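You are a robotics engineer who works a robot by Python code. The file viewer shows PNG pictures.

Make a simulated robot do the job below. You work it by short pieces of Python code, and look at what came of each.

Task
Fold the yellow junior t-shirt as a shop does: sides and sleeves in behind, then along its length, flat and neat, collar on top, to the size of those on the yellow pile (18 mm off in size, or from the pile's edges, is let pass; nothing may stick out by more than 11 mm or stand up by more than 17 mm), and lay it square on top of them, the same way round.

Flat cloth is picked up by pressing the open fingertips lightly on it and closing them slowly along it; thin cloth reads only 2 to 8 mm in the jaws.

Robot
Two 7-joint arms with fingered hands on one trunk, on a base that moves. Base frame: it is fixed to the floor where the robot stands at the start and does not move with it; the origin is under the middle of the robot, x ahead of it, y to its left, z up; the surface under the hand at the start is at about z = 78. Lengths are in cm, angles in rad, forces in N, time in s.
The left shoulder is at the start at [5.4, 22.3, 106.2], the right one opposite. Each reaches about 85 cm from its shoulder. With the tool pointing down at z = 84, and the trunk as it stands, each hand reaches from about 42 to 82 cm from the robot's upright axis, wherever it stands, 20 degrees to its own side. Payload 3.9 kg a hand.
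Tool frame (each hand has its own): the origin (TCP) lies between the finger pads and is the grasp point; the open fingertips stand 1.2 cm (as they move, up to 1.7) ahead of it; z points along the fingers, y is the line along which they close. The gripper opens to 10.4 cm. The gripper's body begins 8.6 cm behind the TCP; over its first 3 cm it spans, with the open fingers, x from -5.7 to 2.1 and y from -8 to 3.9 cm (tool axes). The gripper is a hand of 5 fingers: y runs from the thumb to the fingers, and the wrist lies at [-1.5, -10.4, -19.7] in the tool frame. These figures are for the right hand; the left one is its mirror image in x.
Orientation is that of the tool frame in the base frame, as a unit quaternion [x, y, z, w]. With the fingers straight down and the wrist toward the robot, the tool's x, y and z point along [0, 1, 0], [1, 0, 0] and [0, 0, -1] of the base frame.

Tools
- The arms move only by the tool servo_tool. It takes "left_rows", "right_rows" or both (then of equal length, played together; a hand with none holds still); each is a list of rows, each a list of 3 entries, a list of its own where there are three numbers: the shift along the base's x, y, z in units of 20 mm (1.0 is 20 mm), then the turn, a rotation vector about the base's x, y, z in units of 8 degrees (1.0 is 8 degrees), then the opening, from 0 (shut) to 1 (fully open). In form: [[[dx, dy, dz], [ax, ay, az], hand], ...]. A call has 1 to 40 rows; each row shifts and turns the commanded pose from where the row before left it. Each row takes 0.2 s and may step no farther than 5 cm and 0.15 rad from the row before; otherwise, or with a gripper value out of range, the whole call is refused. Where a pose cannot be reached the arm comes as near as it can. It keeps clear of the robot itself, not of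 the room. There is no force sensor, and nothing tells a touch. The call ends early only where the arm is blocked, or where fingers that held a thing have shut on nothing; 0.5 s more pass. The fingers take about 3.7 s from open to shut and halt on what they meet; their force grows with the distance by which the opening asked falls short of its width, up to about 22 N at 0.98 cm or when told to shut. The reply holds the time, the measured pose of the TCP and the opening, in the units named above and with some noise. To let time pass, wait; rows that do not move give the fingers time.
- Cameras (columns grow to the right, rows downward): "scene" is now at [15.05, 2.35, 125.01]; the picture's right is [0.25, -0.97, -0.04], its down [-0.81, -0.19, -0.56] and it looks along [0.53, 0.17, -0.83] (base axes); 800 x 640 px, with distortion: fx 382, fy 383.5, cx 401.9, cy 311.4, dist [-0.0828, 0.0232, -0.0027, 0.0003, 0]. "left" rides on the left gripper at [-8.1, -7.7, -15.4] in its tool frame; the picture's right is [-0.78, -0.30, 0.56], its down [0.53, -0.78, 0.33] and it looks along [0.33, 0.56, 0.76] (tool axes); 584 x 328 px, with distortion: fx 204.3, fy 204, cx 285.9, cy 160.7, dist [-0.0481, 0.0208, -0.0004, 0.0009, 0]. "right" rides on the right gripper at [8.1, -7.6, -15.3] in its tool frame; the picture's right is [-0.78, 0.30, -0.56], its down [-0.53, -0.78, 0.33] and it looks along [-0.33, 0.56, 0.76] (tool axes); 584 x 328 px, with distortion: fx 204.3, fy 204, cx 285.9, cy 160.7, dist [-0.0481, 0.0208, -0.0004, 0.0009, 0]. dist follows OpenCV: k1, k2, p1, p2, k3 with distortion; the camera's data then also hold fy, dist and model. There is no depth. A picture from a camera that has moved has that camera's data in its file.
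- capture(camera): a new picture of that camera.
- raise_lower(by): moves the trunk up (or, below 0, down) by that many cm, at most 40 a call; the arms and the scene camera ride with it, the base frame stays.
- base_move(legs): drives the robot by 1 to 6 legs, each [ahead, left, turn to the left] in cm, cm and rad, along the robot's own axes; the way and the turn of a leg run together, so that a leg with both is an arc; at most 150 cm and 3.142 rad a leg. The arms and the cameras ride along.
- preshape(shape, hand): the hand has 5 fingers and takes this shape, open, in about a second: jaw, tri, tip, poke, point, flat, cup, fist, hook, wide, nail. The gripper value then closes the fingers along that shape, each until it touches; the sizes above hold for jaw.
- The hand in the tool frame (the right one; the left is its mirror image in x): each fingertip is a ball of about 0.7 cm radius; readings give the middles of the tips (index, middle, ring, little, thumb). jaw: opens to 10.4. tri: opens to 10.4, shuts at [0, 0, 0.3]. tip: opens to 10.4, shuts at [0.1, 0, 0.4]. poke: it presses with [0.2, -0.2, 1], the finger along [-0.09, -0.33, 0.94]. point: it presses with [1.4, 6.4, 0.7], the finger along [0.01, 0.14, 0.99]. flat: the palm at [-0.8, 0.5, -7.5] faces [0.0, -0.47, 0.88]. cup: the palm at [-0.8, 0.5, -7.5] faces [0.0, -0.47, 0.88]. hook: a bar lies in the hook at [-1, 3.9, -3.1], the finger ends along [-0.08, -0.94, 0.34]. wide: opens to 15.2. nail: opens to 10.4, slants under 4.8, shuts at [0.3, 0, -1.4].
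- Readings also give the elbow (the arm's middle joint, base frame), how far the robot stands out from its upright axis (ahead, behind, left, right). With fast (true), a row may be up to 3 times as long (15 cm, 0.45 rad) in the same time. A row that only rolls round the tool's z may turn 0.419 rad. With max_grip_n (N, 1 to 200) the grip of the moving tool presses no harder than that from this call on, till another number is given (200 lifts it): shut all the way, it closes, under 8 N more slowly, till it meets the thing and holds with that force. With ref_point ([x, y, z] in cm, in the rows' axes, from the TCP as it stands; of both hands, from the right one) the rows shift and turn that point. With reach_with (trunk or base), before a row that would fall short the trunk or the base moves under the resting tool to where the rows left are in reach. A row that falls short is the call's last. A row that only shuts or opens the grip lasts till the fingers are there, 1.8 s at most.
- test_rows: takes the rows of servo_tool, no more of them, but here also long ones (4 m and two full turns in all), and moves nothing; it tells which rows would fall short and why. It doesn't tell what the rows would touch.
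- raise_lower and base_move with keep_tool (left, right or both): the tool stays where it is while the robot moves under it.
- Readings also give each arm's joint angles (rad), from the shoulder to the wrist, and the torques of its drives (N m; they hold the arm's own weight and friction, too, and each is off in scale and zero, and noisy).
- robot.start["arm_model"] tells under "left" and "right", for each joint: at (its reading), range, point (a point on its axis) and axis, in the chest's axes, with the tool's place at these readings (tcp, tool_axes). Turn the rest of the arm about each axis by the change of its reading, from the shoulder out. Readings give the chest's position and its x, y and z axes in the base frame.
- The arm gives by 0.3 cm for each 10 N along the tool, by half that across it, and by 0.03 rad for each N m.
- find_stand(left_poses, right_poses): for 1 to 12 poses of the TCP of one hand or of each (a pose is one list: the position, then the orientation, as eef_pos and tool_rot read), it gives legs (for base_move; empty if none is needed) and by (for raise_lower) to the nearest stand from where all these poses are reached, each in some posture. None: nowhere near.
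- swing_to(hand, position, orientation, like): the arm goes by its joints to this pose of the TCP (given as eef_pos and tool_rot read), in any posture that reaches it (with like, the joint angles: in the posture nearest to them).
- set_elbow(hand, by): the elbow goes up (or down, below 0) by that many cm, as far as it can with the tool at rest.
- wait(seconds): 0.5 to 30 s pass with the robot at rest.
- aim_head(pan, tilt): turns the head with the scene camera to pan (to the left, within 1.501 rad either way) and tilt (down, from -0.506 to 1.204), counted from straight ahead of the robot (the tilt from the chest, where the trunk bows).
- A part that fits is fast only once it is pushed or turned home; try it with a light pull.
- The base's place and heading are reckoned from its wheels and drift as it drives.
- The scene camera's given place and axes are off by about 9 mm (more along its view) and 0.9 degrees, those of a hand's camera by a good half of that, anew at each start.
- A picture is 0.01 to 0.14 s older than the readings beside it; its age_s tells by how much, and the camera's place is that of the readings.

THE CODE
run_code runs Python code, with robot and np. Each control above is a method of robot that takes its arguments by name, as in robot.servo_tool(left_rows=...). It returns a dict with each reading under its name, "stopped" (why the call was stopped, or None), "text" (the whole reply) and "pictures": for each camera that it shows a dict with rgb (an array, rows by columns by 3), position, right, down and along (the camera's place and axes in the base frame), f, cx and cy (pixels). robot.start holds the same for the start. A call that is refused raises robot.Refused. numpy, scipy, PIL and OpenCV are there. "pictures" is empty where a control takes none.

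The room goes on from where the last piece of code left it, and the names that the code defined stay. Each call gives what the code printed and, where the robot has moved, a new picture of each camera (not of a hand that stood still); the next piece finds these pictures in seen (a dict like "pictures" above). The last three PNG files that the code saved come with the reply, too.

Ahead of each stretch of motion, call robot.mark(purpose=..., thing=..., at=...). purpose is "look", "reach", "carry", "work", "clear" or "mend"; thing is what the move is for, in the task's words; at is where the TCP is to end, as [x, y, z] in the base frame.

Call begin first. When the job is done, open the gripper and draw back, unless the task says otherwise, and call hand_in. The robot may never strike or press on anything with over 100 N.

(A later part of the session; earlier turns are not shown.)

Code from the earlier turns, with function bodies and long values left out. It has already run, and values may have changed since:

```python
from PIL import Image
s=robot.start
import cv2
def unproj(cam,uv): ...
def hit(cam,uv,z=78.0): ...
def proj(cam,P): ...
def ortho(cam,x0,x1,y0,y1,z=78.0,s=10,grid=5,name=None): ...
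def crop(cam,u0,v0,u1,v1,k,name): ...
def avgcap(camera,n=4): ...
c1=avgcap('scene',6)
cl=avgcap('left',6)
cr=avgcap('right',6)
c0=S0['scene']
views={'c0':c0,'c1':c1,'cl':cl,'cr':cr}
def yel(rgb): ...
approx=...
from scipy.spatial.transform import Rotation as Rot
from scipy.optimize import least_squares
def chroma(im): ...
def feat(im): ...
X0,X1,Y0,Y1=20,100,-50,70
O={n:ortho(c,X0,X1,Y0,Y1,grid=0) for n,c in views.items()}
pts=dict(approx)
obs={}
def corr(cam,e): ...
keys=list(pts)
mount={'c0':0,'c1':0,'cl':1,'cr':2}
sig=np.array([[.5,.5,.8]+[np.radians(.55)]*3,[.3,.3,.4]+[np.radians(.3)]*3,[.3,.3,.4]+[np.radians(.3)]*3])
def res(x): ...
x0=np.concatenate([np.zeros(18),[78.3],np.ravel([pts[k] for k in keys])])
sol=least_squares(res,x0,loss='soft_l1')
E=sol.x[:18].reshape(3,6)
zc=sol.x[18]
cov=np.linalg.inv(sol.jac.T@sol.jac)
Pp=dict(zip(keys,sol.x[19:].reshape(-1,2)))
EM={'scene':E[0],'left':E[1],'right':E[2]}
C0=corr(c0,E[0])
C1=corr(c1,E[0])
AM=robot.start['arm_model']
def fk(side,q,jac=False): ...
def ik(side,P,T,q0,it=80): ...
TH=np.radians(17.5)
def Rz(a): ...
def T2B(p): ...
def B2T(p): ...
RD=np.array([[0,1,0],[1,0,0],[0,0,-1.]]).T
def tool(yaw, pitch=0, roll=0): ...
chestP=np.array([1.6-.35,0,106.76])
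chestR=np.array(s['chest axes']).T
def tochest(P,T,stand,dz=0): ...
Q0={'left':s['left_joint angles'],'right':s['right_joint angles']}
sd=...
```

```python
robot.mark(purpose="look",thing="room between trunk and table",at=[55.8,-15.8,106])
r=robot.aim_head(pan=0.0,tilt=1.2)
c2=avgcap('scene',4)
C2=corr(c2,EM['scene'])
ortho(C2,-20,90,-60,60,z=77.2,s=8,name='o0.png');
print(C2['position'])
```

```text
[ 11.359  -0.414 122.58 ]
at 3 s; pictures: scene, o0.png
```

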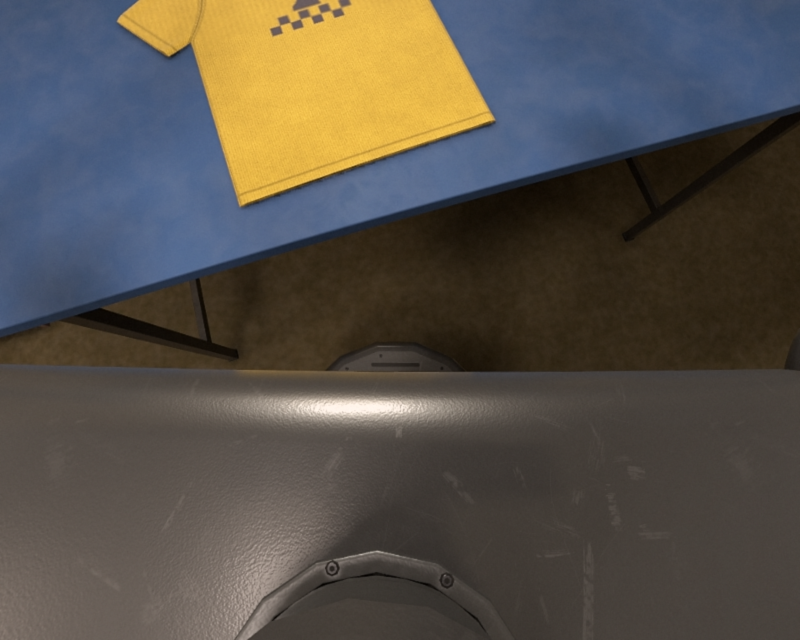

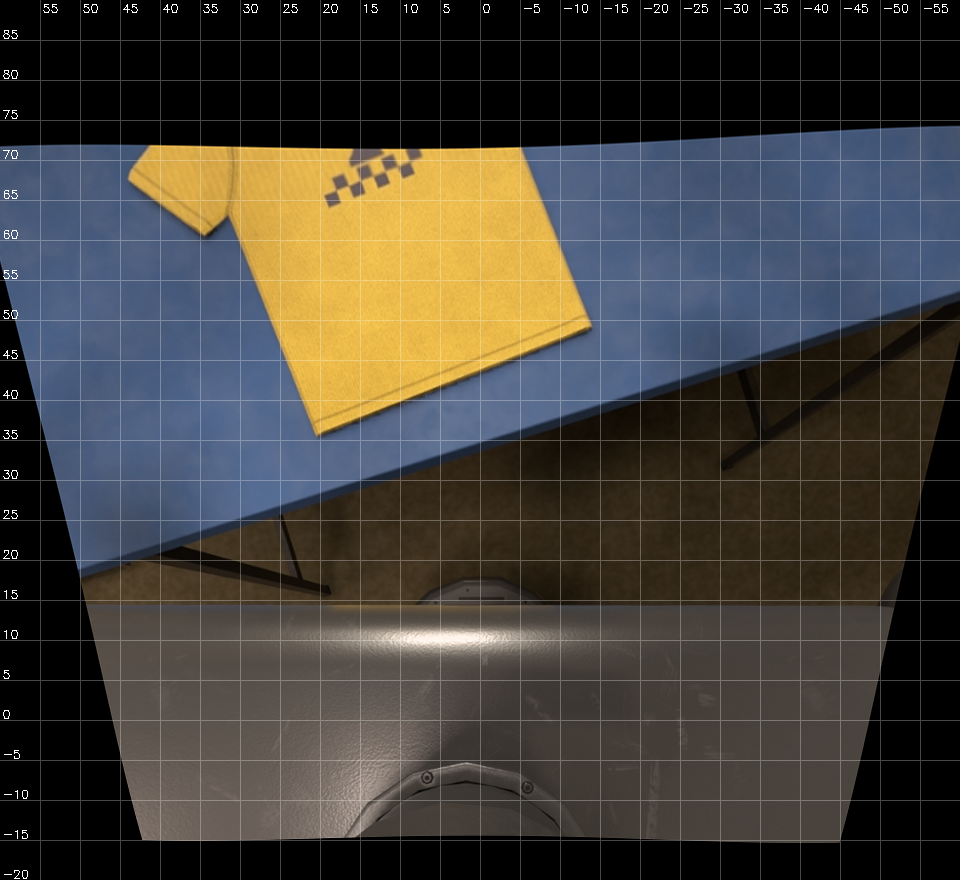

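```python
def match_view(name,cam,ref='c0',zref=78,keys_=None,m=35,h=22,thr=.9):
    On=ortho(cam,X0,X1,Y0,Y1,grid=0);out={}
    for k,p in pts.items():
        r0=int((X1-p[0])*10);c0_=int((Y1-p[1])*10)
        T=feat(O['c0'])[r0-h:r0+h,c0_-h:c0_+h]
        A=feat(On)[r0-h-m:r0+h+m,c0_-h-m:c0_+h+m]
        if A.shape!=(2*(h+m),2*(h+m)): continue
        R=cv2.matchTemplate(A,T,cv2.TM_CCOEFF_NORMED)
        i,j=np.unravel_index(R.argmax(),R.shape)
        if R[i,j]<thr or i in(0,2*m) or j in (0,2*m): continue
        win=On[r0-m+i-h:r0-m+i+h,c0_-m+j-h:c0_-m+j+h]
        if (win.sum(-1)==0).mean()>0.0: continue
        di=.5*(R[i-1,j]-R[i+1,j])/(R[i-1,j]-2*R[i,j]+R[i+1,j]);dj=.5*(R[i,j-1]-R[i,j+1])/(R[i,j-1]-2*R[i,j]+R[i,j+1])
        out[(k,name)]=proj(cam,[p[0]-(i+di-m)/10,p[1]-(j+dj-m)/10,78])[0]
    return out
o=match_view('c2',c2);print(list(o))
obs.update(o);views['c2']=c2;mount['c2']=0
sol=least_squares(res,sol.x,loss='soft_l1')
E=sol.x[:18].reshape(3,6);zc=sol.x[18]
cov=np.linalg.inv(sol.jac.T@sol.jac);sd=np.sqrt(np.diag(cov))
print(E[:,:3],np.degrees(E[:,3:]),zc,sd[18],np.std(sol.fun[:-19])*.25)
Pp=dict(zip(keys,sol.x[19:].reshape(-1,2)));EM={'scene':E[0],'left':E[1],'right':E[2]}
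for k in Pp: print(k,B2T([*Pp[k],0])[:2],end='; ')
C0=corr(c0,E[0]);C1=corr(c1,E[0])
print('\ncabinet',B2T(hit(C0,[(0,402),(45,400)],0)),'feet',B2T(hit(C0,[(267,480),(699,447)],0)))
print('wall right',B2T(hit(C1,[(582,158),(620,183)],0)))
for stand in [(16,22,-45),(15,20,-45),(15,25,-50),(13,20,-50),(13,25,-55),(16,18,-40)]:
    print(stand)
    for sd_,P in (('left',[88,3.5,78.5]),('right',[43,0.5,78.5])):
        q=Q0[sd_]
        for f in (0.5,1):
            pc,tc=tochest(P,tool(-86*f+stand[2]*(1-f)),stand)
            q,ep,er,pt=ik(sd_,pc,tc,q)
        print('  ',sd_,q,round(ep,2),round(er,3),'elbow',(chestR@pt[3]+chestP).round(0))
# fingertips overlay
def tipsW(r,side):
    return np.array(r[side+'_eef_pos'])+Rot.from_quat(r[side+'_tool_rot']).apply(r[side+'_fingertips'])
tiles=[]
for c,e,sd_ in ((c0,E[0],'left'),(c0,E[0],'right'),(c1,E[0],'right'),(cl,E[1],'left'),(cr,E[2],'right')):
    C=corr(c,e);W=tipsW(s,sd_);uv=proj(C,W);col=[]
    for i in (0,4):
        u,v=uv[i].round().astype(int);k=8
        t=cv2.resize(np.pad(c['rgb'],((20,20),(20,20),(0,0)))[v:v+40,u:u+40],None,fx=k,fy=k,interpolation=cv2.INTER_CUBIC)
        t=np.clip(t*1.8,0,255).astype('u1')
        for j in range(5):
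            rad=.7*c['f']/np.dot(W[j]-C['position'],C['along'])
            cv2.circle(t,(int((uv[j,0]-u+20.5)*k),int((uv[j,1]-v+20.5)*k)),int(rad*k),(255,0,0),1)
        col.append(t)
    tiles.append(np.vstack(col))
Image.fromarray(np.hstack(tiles)).save('a.png')
```

```text
[('hemL', 'c2'), ('hemR', 'c2'), ('slLt', 'c2'), ('slLb', 'c2'), ('pitL', 'c2'), ('chk1', 'c2')]
[[ 0.468  0.804 -0.203]
 [-0.177 -0.114  0.059]
 [-0.246 -0.099 -0.884]] [[ 0.232  0.607 -0.402]
 [-0.027 -0.062 -0.072]
 [ 0.073 -0.505  0.202]] 77.43542344116695 0.4745621336055096 0.08534596369945095
hemL [40.159  8.721]; hemR [ 42.682 -27.822]; pitR [ 72.311 -26.097]; slRb [ 71.093 -29.663]; slRt [ 82.037 -35.489]; colR [ 92.481 -11.846]; colL [91.897 -0.052]; slLt [78.016 21.688]; slLb [67.959 14.602]; pitL [69.543 11.186]; chk1 [68.03  -2.607]; chk2 [ 69.462 -12.024]; pawn [75.717 -7.121]; txt1 [79.398 -1.943]; txt2 [ 79.443 -12.51 ]; neck [84.526 -6.164]; shR [ 87.898 -22.066]; shL [85.916  9.158]; 
cabinet [[ 67.476 148.098  -0.   ]
 [ 67.621 130.316   0.   ]] feet [[ 37.985  41.722   0.   ]
 [ 39.001 -97.474   0.   ]]
wall right [[ 126.116 -262.554   -0.   ]
 [  93.119 -258.764    0.   ]]
(16, 22, -45)
   left [ 1.392  0.859 -1.197  0.96   1.762 -1.048 -0.774] 0.0 0.0 elbow [27. 46. 99.]
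   right [ 1.979 -0.192 -2.002  1.947 -1.71   1.649 -0.312] 0.0 0.0 elbow [ 36. -14. 113.]
(15, 20, -45)
   left [ 1.376  0.884 -1.164  0.939  1.775 -1.073 -0.826] 0.0 0.0 elbow [26. 46. 99.]
   right [ 1.96  -0.249 -1.977  1.89  -1.694  1.675 -0.313] 0.0 0.0 elbow [ 36. -13. 113.]
(15, 25, -50)
   left [ 1.378  0.906 -1.172  0.923  1.764 -1.044 -0.775] 0.0 0.0 elbow [ 26.  47. 100.]
   right [ 1.949 -0.184 -1.99   1.869 -1.787  1.643 -0.462] 0.0 0.0 elbow [ 36. -15. 113.]
(13, 20, -50)
   left [ 1.328  0.98  -1.095  0.902  1.796 -1.096 -0.88 ] 0.0 0.0 elbow [24. 48. 99.]
   right [ 1.905 -0.325 -1.936  1.754 -1.756  1.708 -0.444] 0.0 0.0 elbow [ 35. -10. 111.]
(13, 25, -55)
   left [ 1.325  1.004 -1.097  0.885  1.787 -1.067 -0.833] 0.0 0.0 elbow [ 23.  49. 100.]
   right [ 1.888 -0.272 -1.939  1.725 -1.843  1.672 -0.592] 0.0 0.0 elbow [ 36. -12. 111.]
(16, 18, -40)
   left [ 1.399  0.806 -1.189  0.938  1.768 -1.082 -0.832] 0.0 0.0 elbow [28. 45. 99.]
   right [ 1.982 -0.238 -1.989  1.957 -1.629  1.671 -0.187] 0.0 0.0 elbow [ 36. -13. 113.]
at 3 s; pictures: a.png
```

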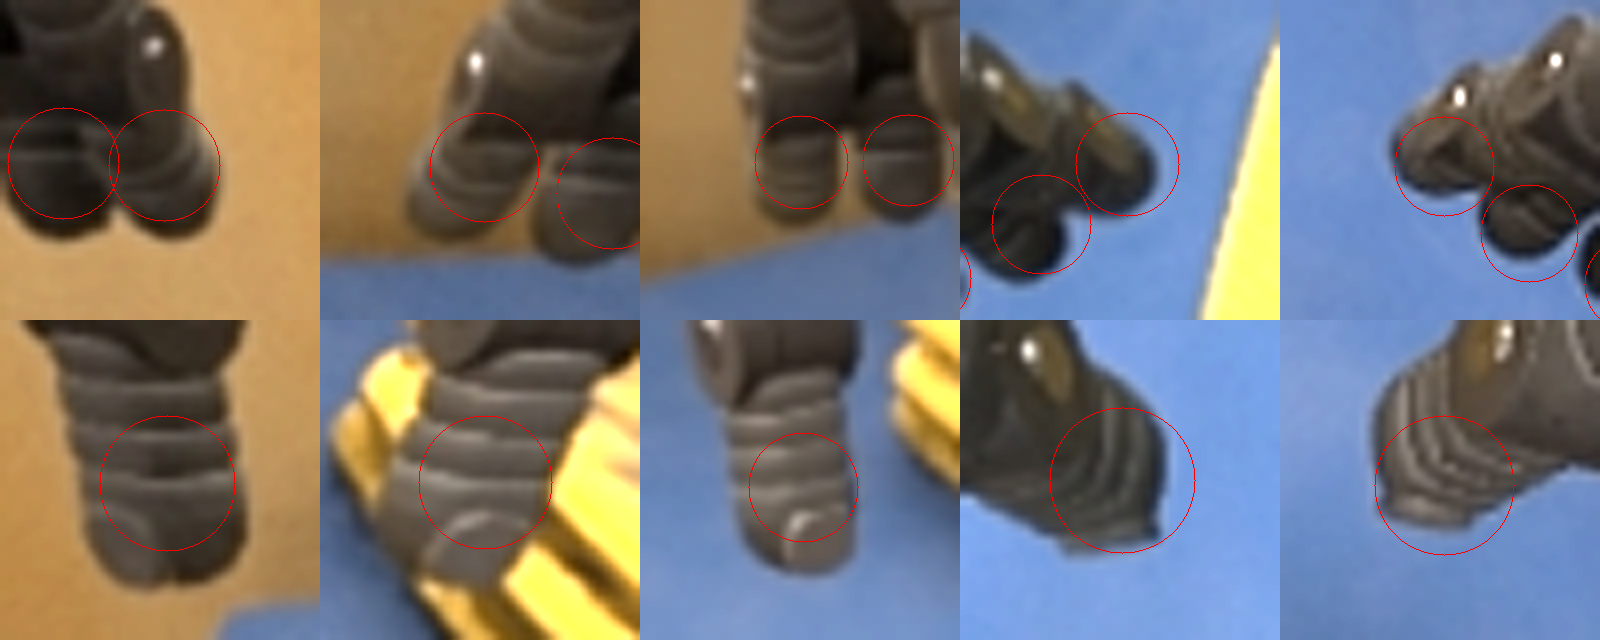

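```python
print('base outline',hit(C0,[(297,597),(305,572),(330,537),(370,513),(410,507),(450,517),(490,552),(515,590),(527,635)],20)[:,:2])
print('legs',B2T(hit(C0,[(267,480)],0)),B2T(hit(C0,[(150,415)],50)))
def RT(r,side): return np.array(r[side+'_eef_pos']),Rot.from_quat(r[side+'_tool_rot']).as_matrix()
def rel(P,T,stand):
    Rb=Rz(np.radians(stand[2]));return Rb.T@(np.array(P,float)-[stand[0],stand[1],0])+[.35,.12,0],Rb.T@T
def mkrows(poses,P0,T0,g):
    rows=[]
    for i,(P,T) in enumerate(poses):
        rows.append([((P-P0)/2).tolist(),(Rot.from_matrix(T@T0.T).as_rotvec()/np.radians(8)).tolist(),float(g[i] if np.ndim(g) else g)]);P0,T0=P,T
    return rows
for stand in [(16,18,-38),(16,20,-42),(14,20,-45)]:
    R={}
    for sd_,P in (('left',[88,3.5,78.5]),('right',[43,0.5,78.5])):
        P=np.array(P)
        ps=[rel(P+[0,0,6],tool(-86),stand),rel(P,tool(-86),stand)]
        R[sd_+'_rows']=mkrows(ps,*RT(r,sd_),.5)
    t=robot.test_rows(**R);print(stand,t['text'])
```

```text
base outline [[  0.293  25.693]
 [  5.477  25.753]
 [ 14.099  22.571]
 [ 21.841  14.716]
 [ 25.721   5.411]
 [ 25.922  -4.728]
 [ 20.658 -15.448]
 [ 14.327 -22.139]
 [  6.559 -25.669]]
legs [[37.985 41.722  0.   ]] [[42.052 51.005 50.   ]]
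(16, 18, -38) every row is in reach
left fingertips at the last pose, as now bent (base frame): [[69.3, 28.2, 78.4], [70.6, 29.2, 78.3], [72.0, 30.3, 78.7], [72.9, 31.5, 80.6], [61.9, 37.3, 78.4]]
right fingertips at the last pose, as now bent (base frame): [[36.6, -1.1, 78.3], [35.4, -2.3, 78.2], [34.1, -3.4, 78.6], [32.9, -4.3, 80.5], [28.3, 7.2, 78.4]]
(16, 20, -42) every row is in reach
left fingertips at the last pose, as now bent (base frame): [[68.5, 31.4, 78.4], [69.8, 32.6, 78.3], [71.0, 33.8, 78.7], [71.8, 35.0, 80.6], [60.5, 40.0, 78.4]]
right fingertips at the last pose, as now bent (base frame): [[37.9, 0.0, 78.3], [36.8, -1.3, 78.2], [35.6, -2.5, 78.6], [34.4, -3.5, 80.5], [29.1, 7.7, 78.4]]
(14, 20, -45) every row is in reach
left fingertips at the last pose, as now bent (base frame): [[68.2, 36.4, 78.4], [69.4, 37.6, 78.3], [70.6, 38.8, 78.7], [71.3, 40.2, 80.6], [59.8, 44.5, 78.4]]
right fingertips at the last pose, as now bent (base frame): [[39.3, 3.4, 78.3], [38.2, 2.0, 78.2], [37.1, 0.7, 78.6], [36.0, -0.3, 80.5], [30.1, 10.6, 78.4]]
at 3 s; pictures: scene
```

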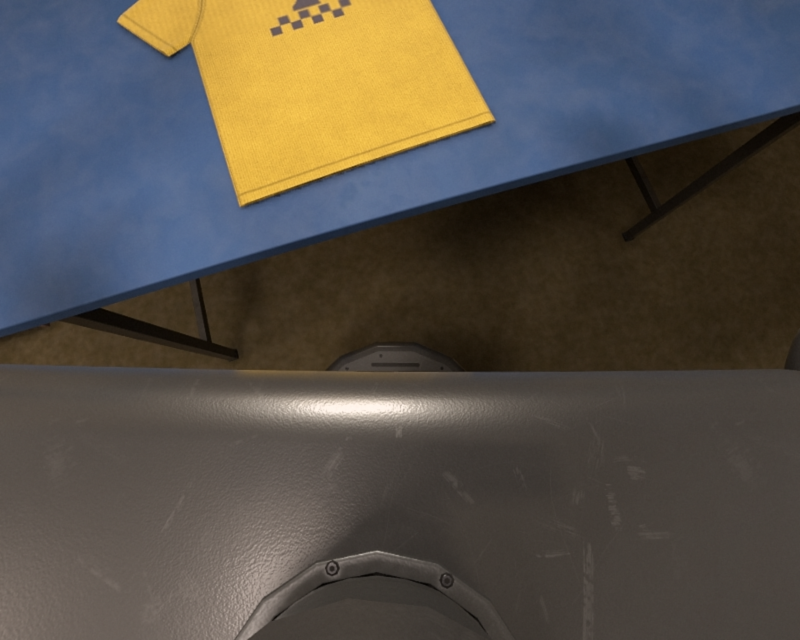

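```python
def leg_to(r,stand):
    x,y,h=r['robot x, y, heading']
    tgt=T2B([stand[0],stand[1],0]);th=np.radians(stand[2])+TH-h
    d=(Rz(-h)@(tgt-[x,y,0]))[:2]
    if abs(th)>1e-4:
        V=np.array([[np.sin(th),-(1-np.cos(th))],[1-np.cos(th),np.sin(th)]])/th
        d=np.linalg.solve(V,d)
    return [float(d[0]),float(d[1]),float(th)]
leg=leg_to(r,(14.5,18.5,-41));print(leg)
robot.mark(purpose="reach",thing="yellow junior t-shirt",at=T2B([88,3.5,84]).tolist())
r=robot.aim_head(pan=0.25,tilt=0.75)
r=robot.base_move(legs=[leg]);print(r['text'])
c3=avgcap('scene',5);cl3=avgcap('left',4);cr3=avgcap('right',4)
def toT(cam):
    c=dict(cam)
    for k in ('position','right','down','along'): c[k]=B2T(cam[k])
    return c
def CT(cam,n): return toT(corr(cam,EM[n]))
ortho(CT(c3,'scene'),25,115,-100,50,z=zc,s=8,name='o0.png');
```

```text
[3.351810874630475, 23.197090637617684, -0.41315237421866746]
t: 6.2
left_eef_pos: [62.27, 29.42, 109.33]
left_tool_rot: [0.836, 0.548, -0.002, 0.0]
left_grip_width: 10.37
left_shape: jaw
left_fingertips: [[-0.59, 5.8, 0.33], [1.01, 5.92, 0.43], [2.85, 6.02, -0.02], [4.23, 5.71, -1.94], [-0.01, -5.93, 0.18]]
left_joint angles: [2.063, 1.093, -1.192, 1.929, 1.477, -1.717, 0.805]
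left_joint torques: [10.13, -2.27, 6.56, 0.84, -0.49, 0.59, 0.13]
left_elbow: [47.1, 59.5, 112.5]
right_eef_pos: [52.73, -15.2, 105.93]
right_tool_rot: [0.837, 0.548, -0.002, -0.001]
right_grip_width: 10.37
right_shape: jaw
right_fingertips: [[0.58, 5.78, 0.26], [-1.11, 5.82, 0.4], [-2.76, 5.83, -0.01], [-4.24, 5.74, -1.87], [-0.05, -5.91, 0.15]]
right_joint angles: [1.789, 0.606, -1.018, 1.698, -2.023, 1.805, -2.234]
right_joint torques: [22.06, -0.68, 8.65, -0.74, -0.64, -0.37, 0.15]
right_elbow: [22.4, -28.0, 109.1]
trunk travel left (down, up): [-18.5, 20.6]
robot x, y, heading: [7.82, 21.4, -0.411]
stands out: [63.0, 42.0, 58.0, 47.0]
chest position: [9.38, 20.96, 106.76]
chest axes: [[0.9058, -0.3948, -0.1537], [0.3994, 0.9168, -0.0014], [0.1415, -0.0601, 0.9881]]
head pan, tilt: [0.251, 0.752]
at 6 s; pictures: scene, right, left, o0.png
```

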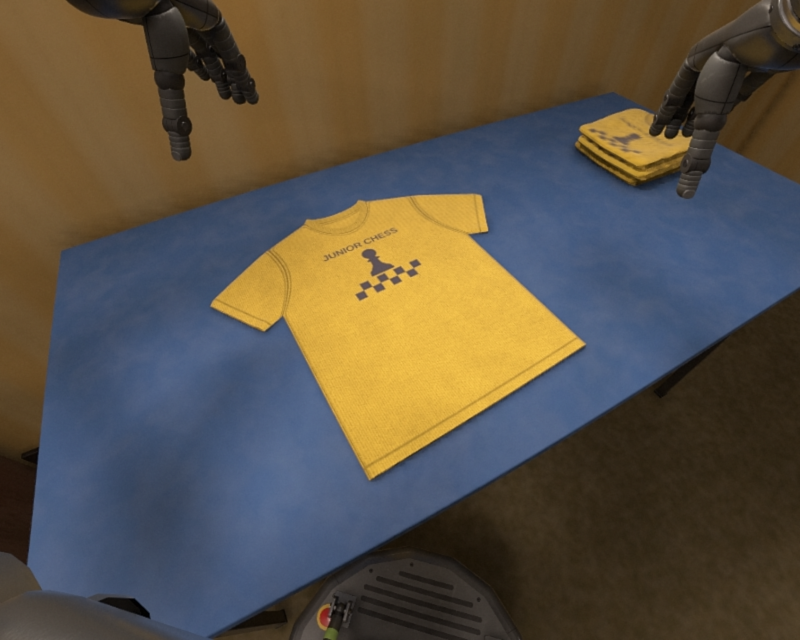

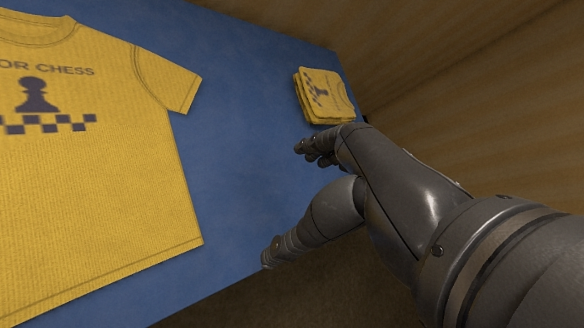

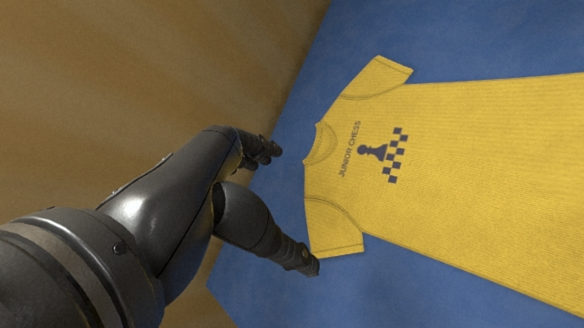

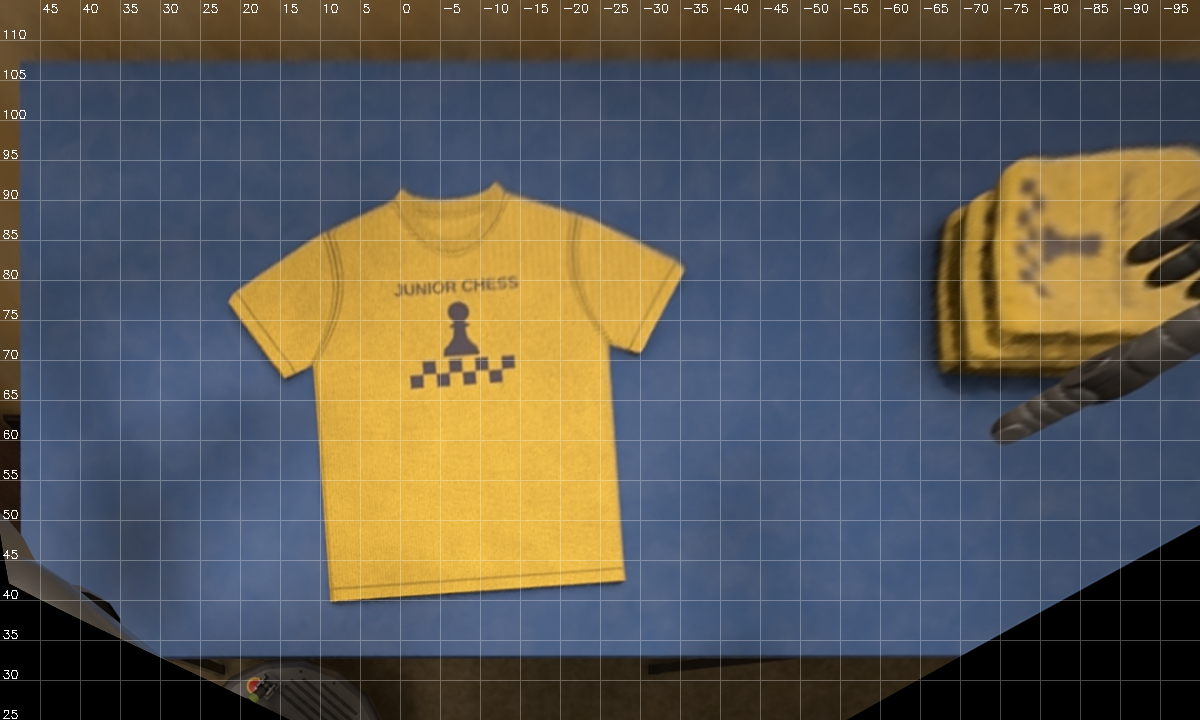

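```python
epoch={n:0 for n in views}
def addview(n,c,m,ep,**kw):
    o=match_view(n,c,**kw);print(n,[k[0] for k in o])
    obs.update(o);views[n]=c;mount[n]=m;epoch[n]=ep
def shift(c,d):
    R=Rz(d[2]);c=dict(c);o=np.array([10,10,0.])
    c['position']=R@(c['position']-o)+o+[d[0],d[1],0]
    for k in ('right','down','along'): c[k]=R@c[k]
    return c
addview('c3',c3,0,1);addview('cl3',cl3,1,1);addview('cr3',cr3,2,1)
NK=len(keys)
def unpack(x): return x[:18].reshape(3,6),x[18],x[19:19+2*NK].reshape(-1,2),x[19+2*NK:22+2*NK]
def res(x):
    E,z,P,D=unpack(x)
    C={n:shift(corr(c,E[mount[n]]),D*(epoch[n]==0)) for n,c in views.items()}
    r=[(proj(C[n],[*P[keys.index(k)],z])[0]-uv)/.25 for (k,n),uv in obs.items()]
    return np.concatenate([np.ravel(r),(E/sig).ravel(),[(z-78.3)/1.5],D/[.7,.7,.01]])
def solve(x):
    global sol,E,zc,Pp,EM,D01
    sol=least_squares(res,x,loss='soft_l1');E,zc,P,D01=unpack(sol.x)
    sd=np.sqrt(np.diag(np.linalg.inv(sol.jac.T@sol.jac)))
    print(E[:,:3],np.degrees(E[:,3:]),zc,sd[18],np.std(sol.fun[:-22])*.25,D01)
    Pp=dict(zip(keys,P));EM={'scene':E[0],'left':E[1],'right':E[2]}
    for k in Pp: print(k,B2T([*Pp[k],0])[:2],end='; ')
solve(np.r_[sol.x,0,0,0])
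A=ortho(CT(cr3,'right'),60,100,-100,-60,z=82.5,s=16)
B=ortho(toT(shift(corr(c1,E[0]),D01)),60,100,-100,-60,z=82.5,s=16)
C_=ortho(CT(c3,'scene'),60,100,-100,-60,z=82.5,s=16)
Image.fromarray(np.hstack([A,B,C_])).save('o0.png')
crop(cr3,280,55,370,135,11,'a.png');crop(c3,560,95,710,200,7,'b.png')
```

```text
c3 ['hemL', 'hemR', 'pitR', 'slRb', 'slRt', 'colR', 'colL', 'slLt', 'slLb', 'pitL', 'chk1', 'chk2', 'pawn', 'txt1', 'txt2', 'neck', 'shR', 'shL']
cl3 ['pitR', 'slRb', 'slRt', 'colR', 'colL', 'slLt', 'slLb', 'pitL', 'chk1', 'chk2', 'pawn', 'txt1', 'txt2', 'neck', 'shR', 'shL']
cr3 ['hemR', 'pitR', 'slRb', 'slRt', 'colR', 'chk2', 'pawn', 'txt2', 'shR']
[[ 0.574  0.856 -0.1  ]
 [-0.119 -0.19   0.104]
 [-0.216  0.004 -0.771]] [[ 0.239  0.587 -0.398]
 [-0.087 -0.055 -0.06 ]
 [ 0.106 -0.487  0.22 ]] 77.25673051682155 0.43744559881279466 0.13405227257470181 [-0.163 -0.325 -0.001]
hemL [39.909  8.376]; hemR [ 42.407 -28.217]; pitR [ 72.134 -26.509]; slRb [ 70.888 -30.102]; slRt [ 81.845 -35.94 ]; colR [ 92.352 -12.257]; colL [91.767 -0.429]; slLt [77.857 21.335]; slLb [67.776 14.252]; pitL [69.362 10.835]; chk1 [67.828 -2.983]; chk2 [ 69.265 -12.419]; pawn [75.539 -7.509]; txt1 [79.222 -2.325]; txt2 [ 79.268 -12.918]; neck [84.345 -6.558]; shR [ 87.759 -22.496]; shL [85.802  8.781];
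at 6 s; pictures: o0.png, a.png, b.png
```

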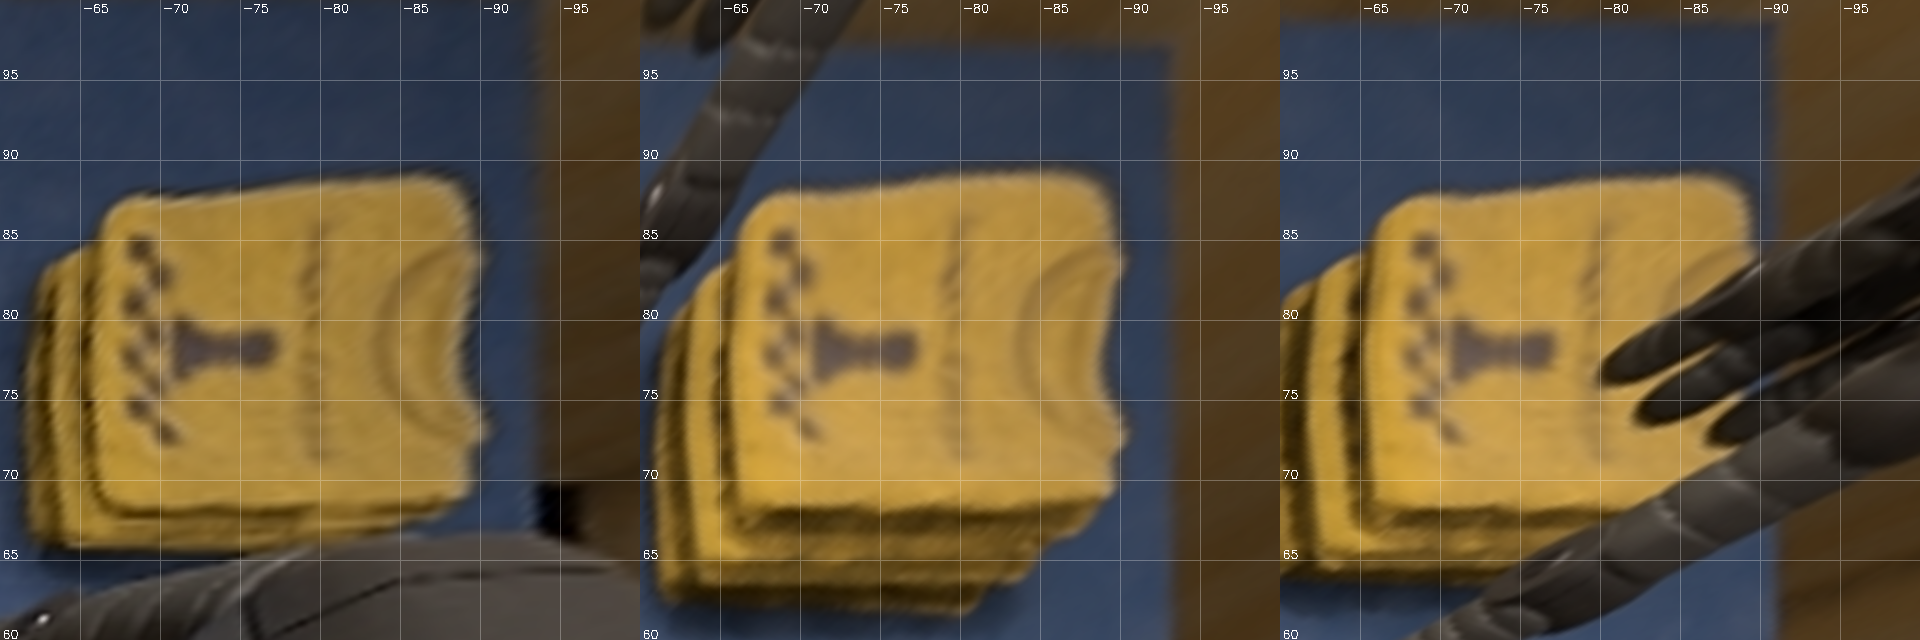

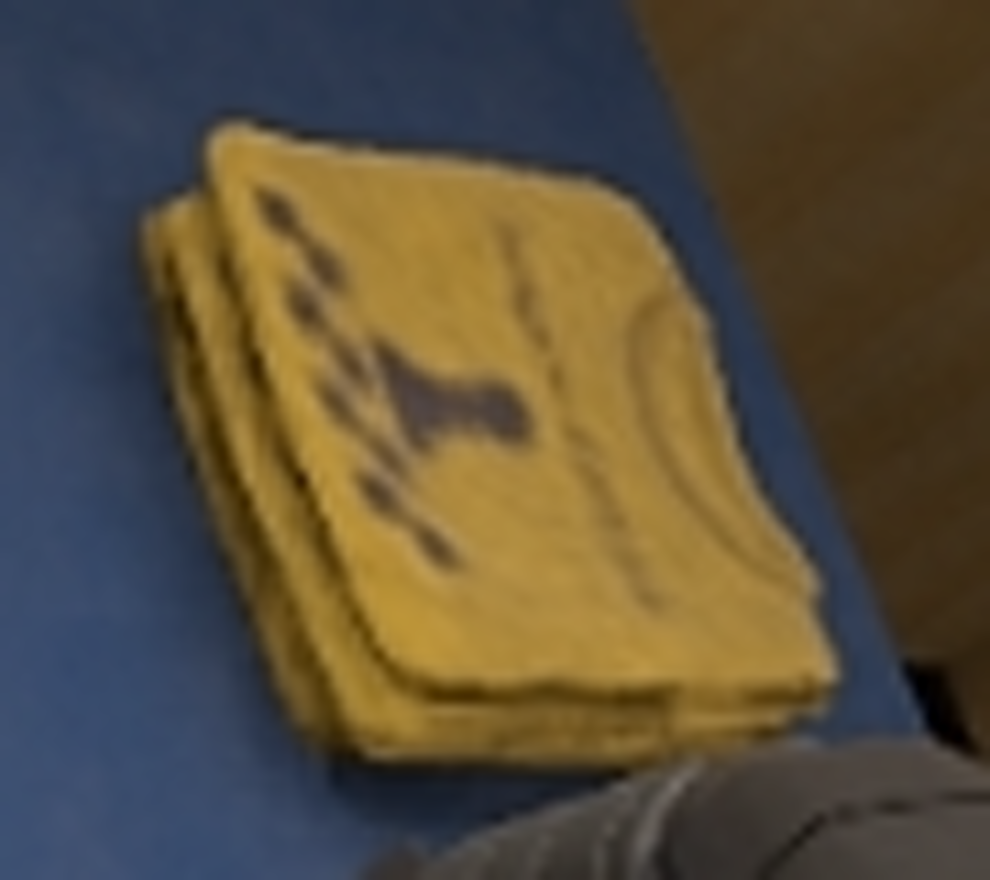

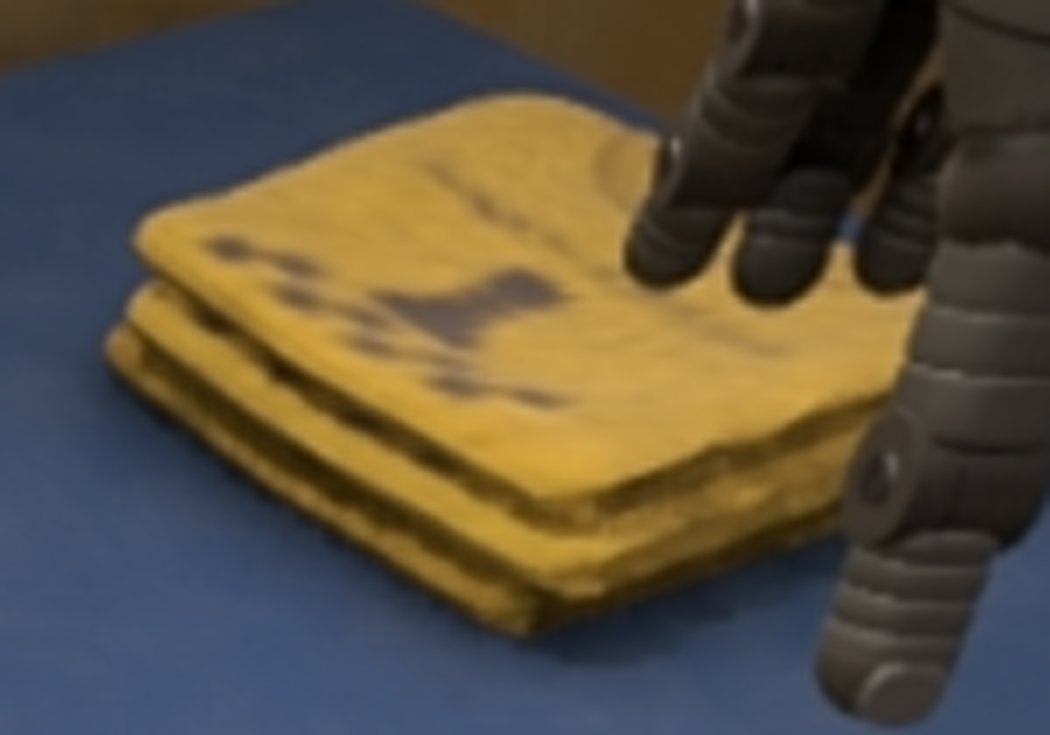

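```python
from scipy.spatial.transform import Slerp
def pose(r,side):
    P,T=RT(r,side);return B2T(P),Rz(-TH)@T
def interp(A,B,f):
    return A[0]+(B[0]-A[0])*f, Rot.from_rotvec(Rot.from_matrix(B[1]@A[1].T).as_rotvec()*f).as_matrix()@A[1]
def ease(n): 
    t=np.arange(1,n+1)/n; return .5*t+.5*(3*t*t-2*t**3)
def rowsT(start,poses,g):
    f=lambda p:(T2B(p[0]),Rz(TH)@p[1])
    return mkrows([f(p) for p in poses],*f(start),g)
CMD={}
def sync(r):
    for sd_ in ('left','right'): CMD[sd_]=pose(r,sd_)
def brief(r):
    print('t',r['t'],'stopped',r['stopped'],'chest',r['chest position'])
    for sd_ in ('left','right'):
        P,T=pose(r,sd_)
        print(sd_,P.round(2),'err',(P-CMD[sd_][0]).round(2),np.degrees(Rot.from_matrix(T@CMD[sd_][1].T).as_rotvec()).round(1),'w',r[sd_+'_grip_width'],'q',r[sd_+'_joint angles'],'\n   tips',r[sd_+'_fingertips'],'tq',r[sd_+'_joint torques'])
def go(L=None,R=None,gl=None,gr=None,test=False,**kw):
    global r
    a={}
    if L is not None: a['left_rows']=rowsT(CMD['left'],L,gl)
    if R is not None: a['right_rows']=rowsT(CMD['right'],R,gr)
    if test:
        t=robot.test_rows(**a);print(t['text'][:700]);return t
    r=robot.servo_tool(**a,**kw)
    if L is not None: CMD['left']=L[-1]
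    if R is not None: CMD['right']=R[-1]
    brief(r)
    if r['stopped']: print(r['text'])
    return r
PT={k:B2T([*Pp[k],0]) for k in Pp}
H=(PT['hemL']+PT['hemR'])/2;ax=(PT['colL']+PT['colR'])/2-H;ang=np.arctan2(ax[1],ax[0]);print(np.degrees(ang))
def SH(a,b,z): return H+Rz(ang)@np.array([a,b,z])
cs=CT(c3,'scene');cs=dict(cs);cs['position']=Rz(-ang)@(cs['position']-H)
for k in ('right','down','along'): cs[k]=Rz(-ang)@cs[k]
ortho(cs,-3,56,-32,32,z=zc,s=16,name='o0.png')
sync(r)
yaw1=np.degrees(ang)-90
GL=(SH(46.0,10.1,zc+5.5),tool(yaw1));GR=(SH(2.3,10.1,zc+5.5),tool(yaw1))
n=12;f=ease(n)
L=[interp(CMD['left'],GL,x) for x in f];R=[interp(CMD['right'],GR,x) for x in f]
g=np.linspace(1,.5,n+1)[1:]
go(L,R,g,g,test=True);
```

```text
4.020356229813866
every row is in reach
left fingertips at the last pose, as now bent (base frame): [[82.7, 23.5, 82.6], [84.3, 24.0, 82.5], [85.9, 24.6, 82.9], [87.2, 25.4, 84.8], [79.0, 34.6, 82.7]]
right fingertips at the last pose, as now bent (base frame): [[43.2, 7.9, 82.6], [41.6, 7.2, 82.5], [40.1, 6.6, 82.9], [38.6, 6.2, 84.8], [38.3, 18.6, 82.6]]
at 6 s; pictures: scene, o0.png
```

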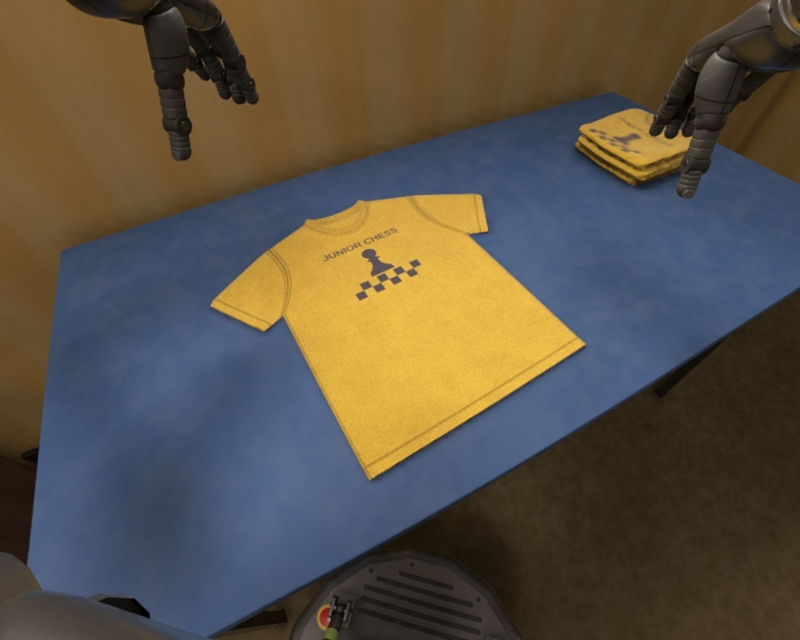

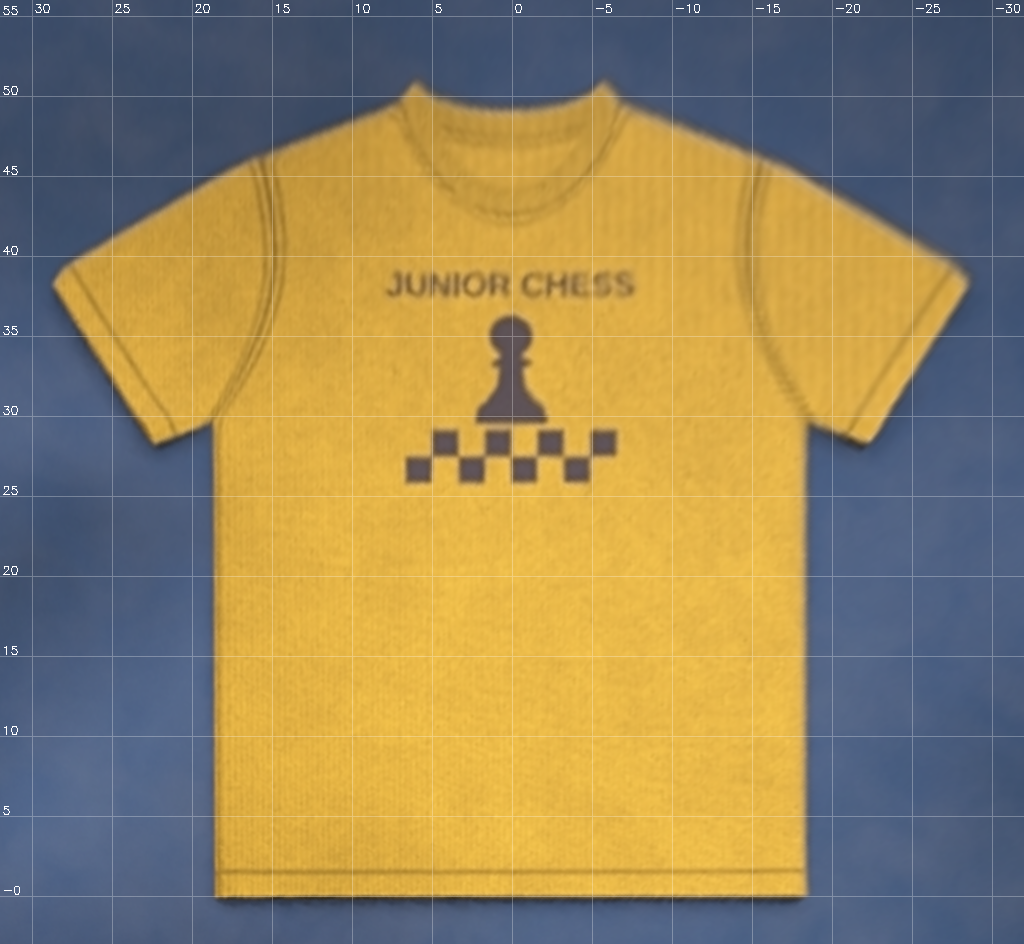

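```python
GL=(SH(45.4,10.1,zc+5.5),tool(yaw1))
L=[interp(CMD['left'],GL,x) for x in f]
robot.mark(purpose="reach",thing="yellow junior t-shirt",at=T2B(GL[0]).tolist())
go(L,R,g,g)
c4=avgcap('scene',4);cl4=avgcap('left',4);cr4=avgcap('right',4);r4=r
ortho(CT(cl4,'left'),60,100,-30,25,z=zc,s=14,name='o0.png');ortho(CT(cr4,'right'),30,80,-30,25,z=zc,s=14,name='o1.png');
```

```text
t 9.9 stopped None chest [9.46, 21.05, 106.67]
left [85.56  3.3  82.84] err [-0.17 -0.03  0.08] [-0.4 -0.1  0. ] w 5.3 q [1.499, 0.895, -1.265, 1.07, 1.798, -1.1, -0.726] 
   tips [[-0.61, 3.4, 0.36], [1.13, 3.35, 0.42], [2.7, 3.31, -0.1], [4.3, 3.57, -1.27], [-0.01, -3.42, 0.3]] tq [15.81, 2.87, 6.95, 3.39, 0.44, 0.65, 0.0]
right [42.63  0.33 82.8 ] err [-0.11  0.01  0.04] [-0.1  0.   0. ] w 5.15 q [1.82, -0.155, -1.742, 1.936, -1.731, 1.984, -0.295] 
   tips [[0.55, 3.37, 0.49], [-1.05, 3.36, 0.4], [-2.66, 3.31, 0.01], [-4.24, 3.47, -1.14], [0.04, -3.39, 0.34]] tq [17.66, 0.23, 7.89, -0.71, -0.37, 0.51, 0.02]
at 10 s; pictures: scene, right, left, o0.png, o1.png
```

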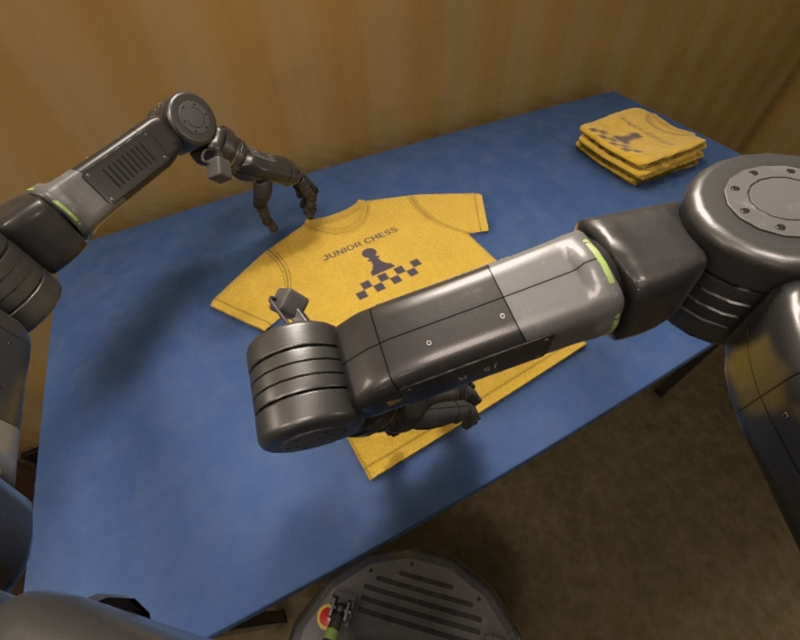

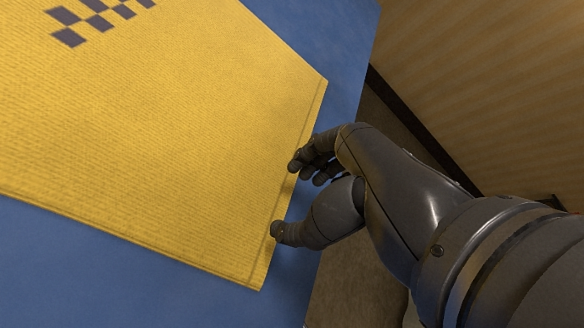

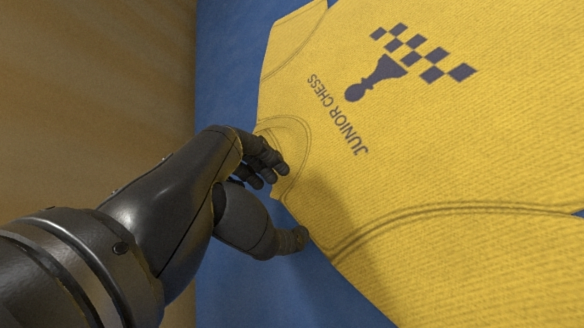

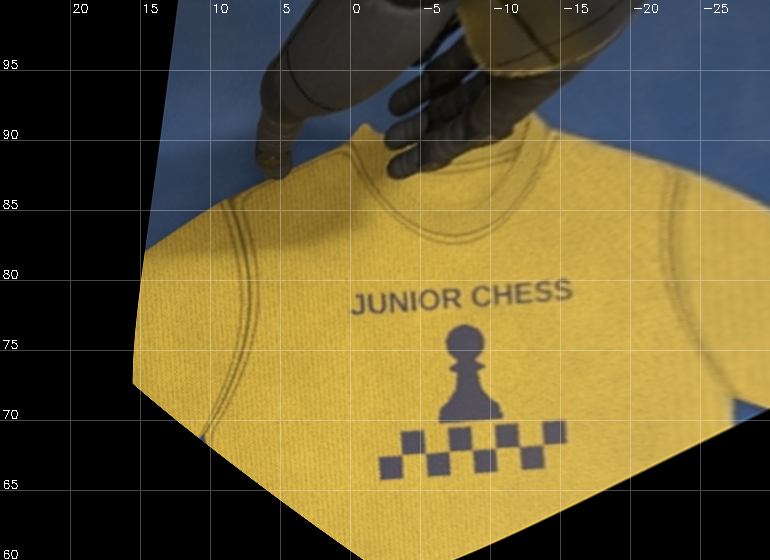

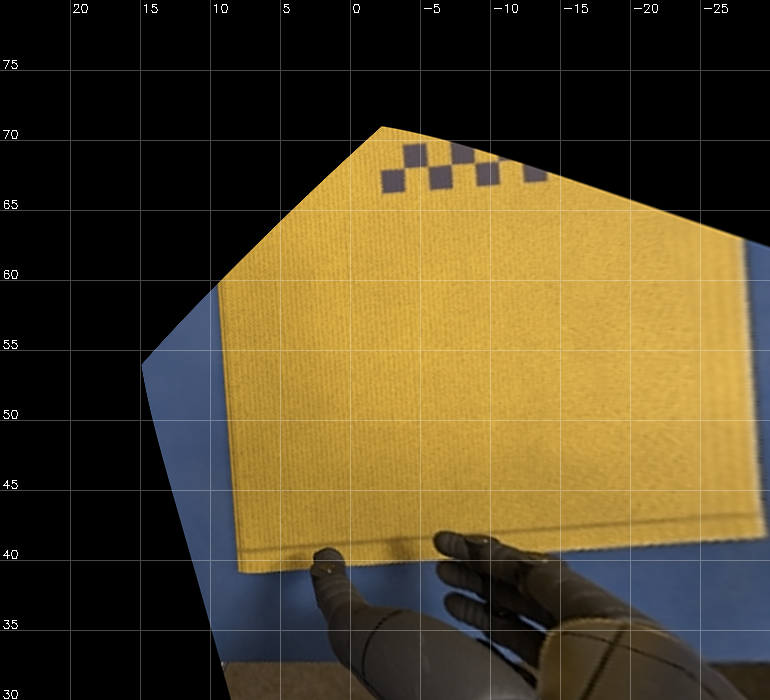

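```python
addview('cl4',cl4,1,1,thr=.93);addview('cr4',cr4,2,1,thr=.93);addview('c4',c4,0,1,thr=.97)
solve(sol.x)
rr=sol.fun[:-22].reshape(-1,2)*.25
print();print([(k,x.round(1)) for k,x in zip(obs,rr) if np.abs(x).max()>.5])
ortho(CT(cl4,'left'),60,100,-30,25,z=zc,s=14,name='o0.png');ortho(CT(cr4,'right'),30,80,-30,25,z=zc,s=14,name='o1.png');
```

```text
cl4 ['slRt', 'colR', 'chk1', 'chk2', 'pawn', 'shR', 'shL']
cr4 ['hemL', 'hemR', 'chk1']
c4 ['hemL', 'pitR', 'slRb', 'slRt', 'colR', 'colL', 'slLt', 'slLb', 'chk1', 'chk2', 'pawn', 'shR', 'shL']
[[ 0.61   0.854 -0.26 ]
 [ 0.227 -0.127 -0.404]
 [-0.4    0.336 -1.283]] [[ 0.22   0.567 -0.404]
 [-0.197 -0.016 -0.044]
 [ 0.044 -0.511  0.177]] 78.18064941393664 0.09372208748158724 0.1734338832384257 [-0.038 -0.001 -0.001]
hemL [39.568  8.429]; hemR [ 42.018 -27.535]; pitR [ 71.236 -25.847]; slRb [ 70.02 -29.39]; slRt [ 80.754 -35.109]; colR [ 91.072 -11.841]; colL [90.529 -0.196]; slLt [76.865 21.179]; slLb [66.966 14.203]; pitL [68.521 10.851]; chk1 [67.029 -2.734]; chk2 [ 68.438 -12.008]; pawn [74.599 -7.18 ]; txt1 [78.211 -2.087]; txt2 [ 78.254 -12.496]; neck [83.243 -6.245]; shR [ 86.587 -21.906]; shL [84.695  8.844]; 
[(('hemL', 'c0'), array([0. , 0.5])), (('slLt', 'cl3'), array([-0.8,  0.5])), (('slRt', 'cl4'), array([-0.4,  1.2])), (('colR', 'cl4'), array([-0.1,  0.6])), (('colL', 'c4'), array([ 0.7, -0.6]))]
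at 10 s; pictures: o0.png, o1.png
```

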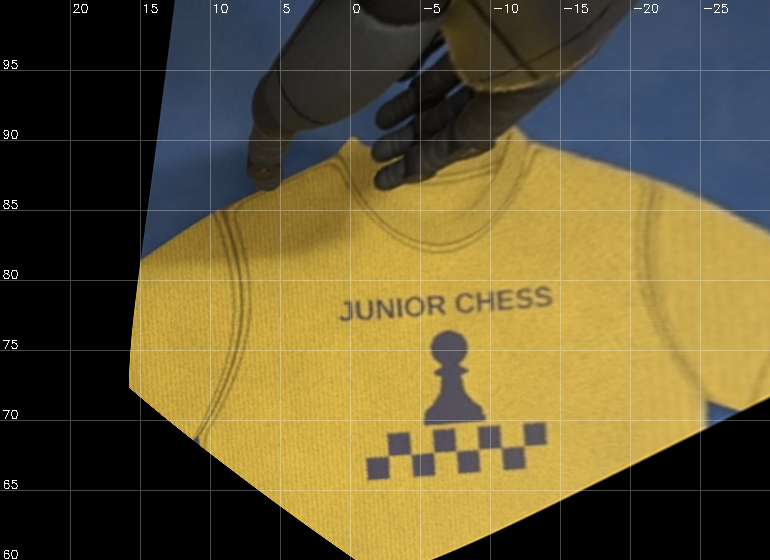

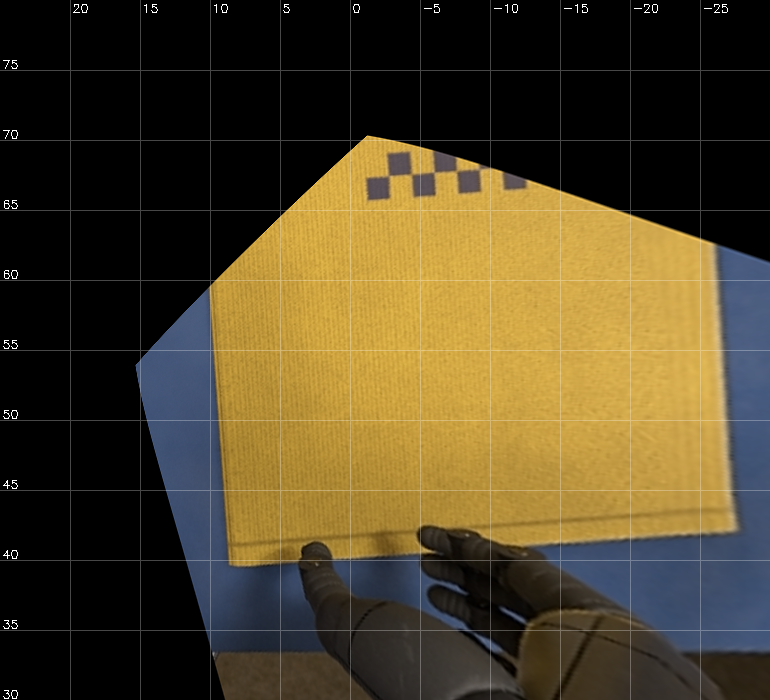

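```python
def tipcheck(items,name='a.png'):
    tiles=[]
    for c,cn,rr_,sd_ in items:
        C=corr(c,EM[cn]);W=tipsW(rr_,sd_);uv=proj(C,W);col=[]
        for i in (0,4):
            u,v=uv[i].round().astype(int);k=8
            t=cv2.resize(np.pad(c['rgb'],((20,20),(20,20),(0,0)))[v:v+40,u:u+40],None,fx=k,fy=k,interpolation=cv2.INTER_CUBIC)
            t=np.clip(t*1.5,0,255).astype('u1')
            for j in range(5):
                rad=.7*c['f']/np.dot(W[j]-C['position'],C['along'])
                cv2.circle(t,(int((uv[j,0]-u+20.5)*k),int((uv[j,1]-v+20.5)*k)),int(rad*k),(255,0,0),1)
            col.append(t)
        tiles.append(np.vstack(col))
    Image.fromarray(np.hstack(tiles)).save(name)
tipcheck([(c0,'scene',s,'left'),(c1,'scene',s,'right'),(c4,'scene',r4,'left'),(cl4,'left',r4,'left'),(cr4,'right',r4,'right')])
zp=83.4
A=ortho(CT(cr3,'right'),60,100,-100,-60,z=zp,s=16)
B=ortho(toT(shift(corr(c1,E[0]),D01)),60,100,-100,-60,z=zp,s=16)
C_=ortho(CT(c4,'scene'),60,100,-100,-60,z=zp,s=16)
Image.fromarray(np.hstack([A,B,C_])).save('o0.png')
PT={k:B2T([*Pp[k],0]) for k in Pp}
H=(PT['hemL']+PT['hemR'])/2;ax=(PT['colL']+PT['colR'])/2-H;ang=np.arctan2(ax[1],ax[0]);print(np.degrees(ang),H)
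def inframe(cs,H,ang):
    cs=dict(cs);cs['position']=Rz(-ang)@(cs['position']-H)
    for k in ('right','down','along'): cs[k]=Rz(-ang)@cs[k]
    return cs
ortho(inframe(CT(c3,'scene'),H,ang),-3,56,-32,32,z=zc,s=16,name='o1.png');
```

```text
4.042940617622605 [40.793 -9.553  0.   ]
at 10 s; pictures: a.png, o0.png, o1.png
```

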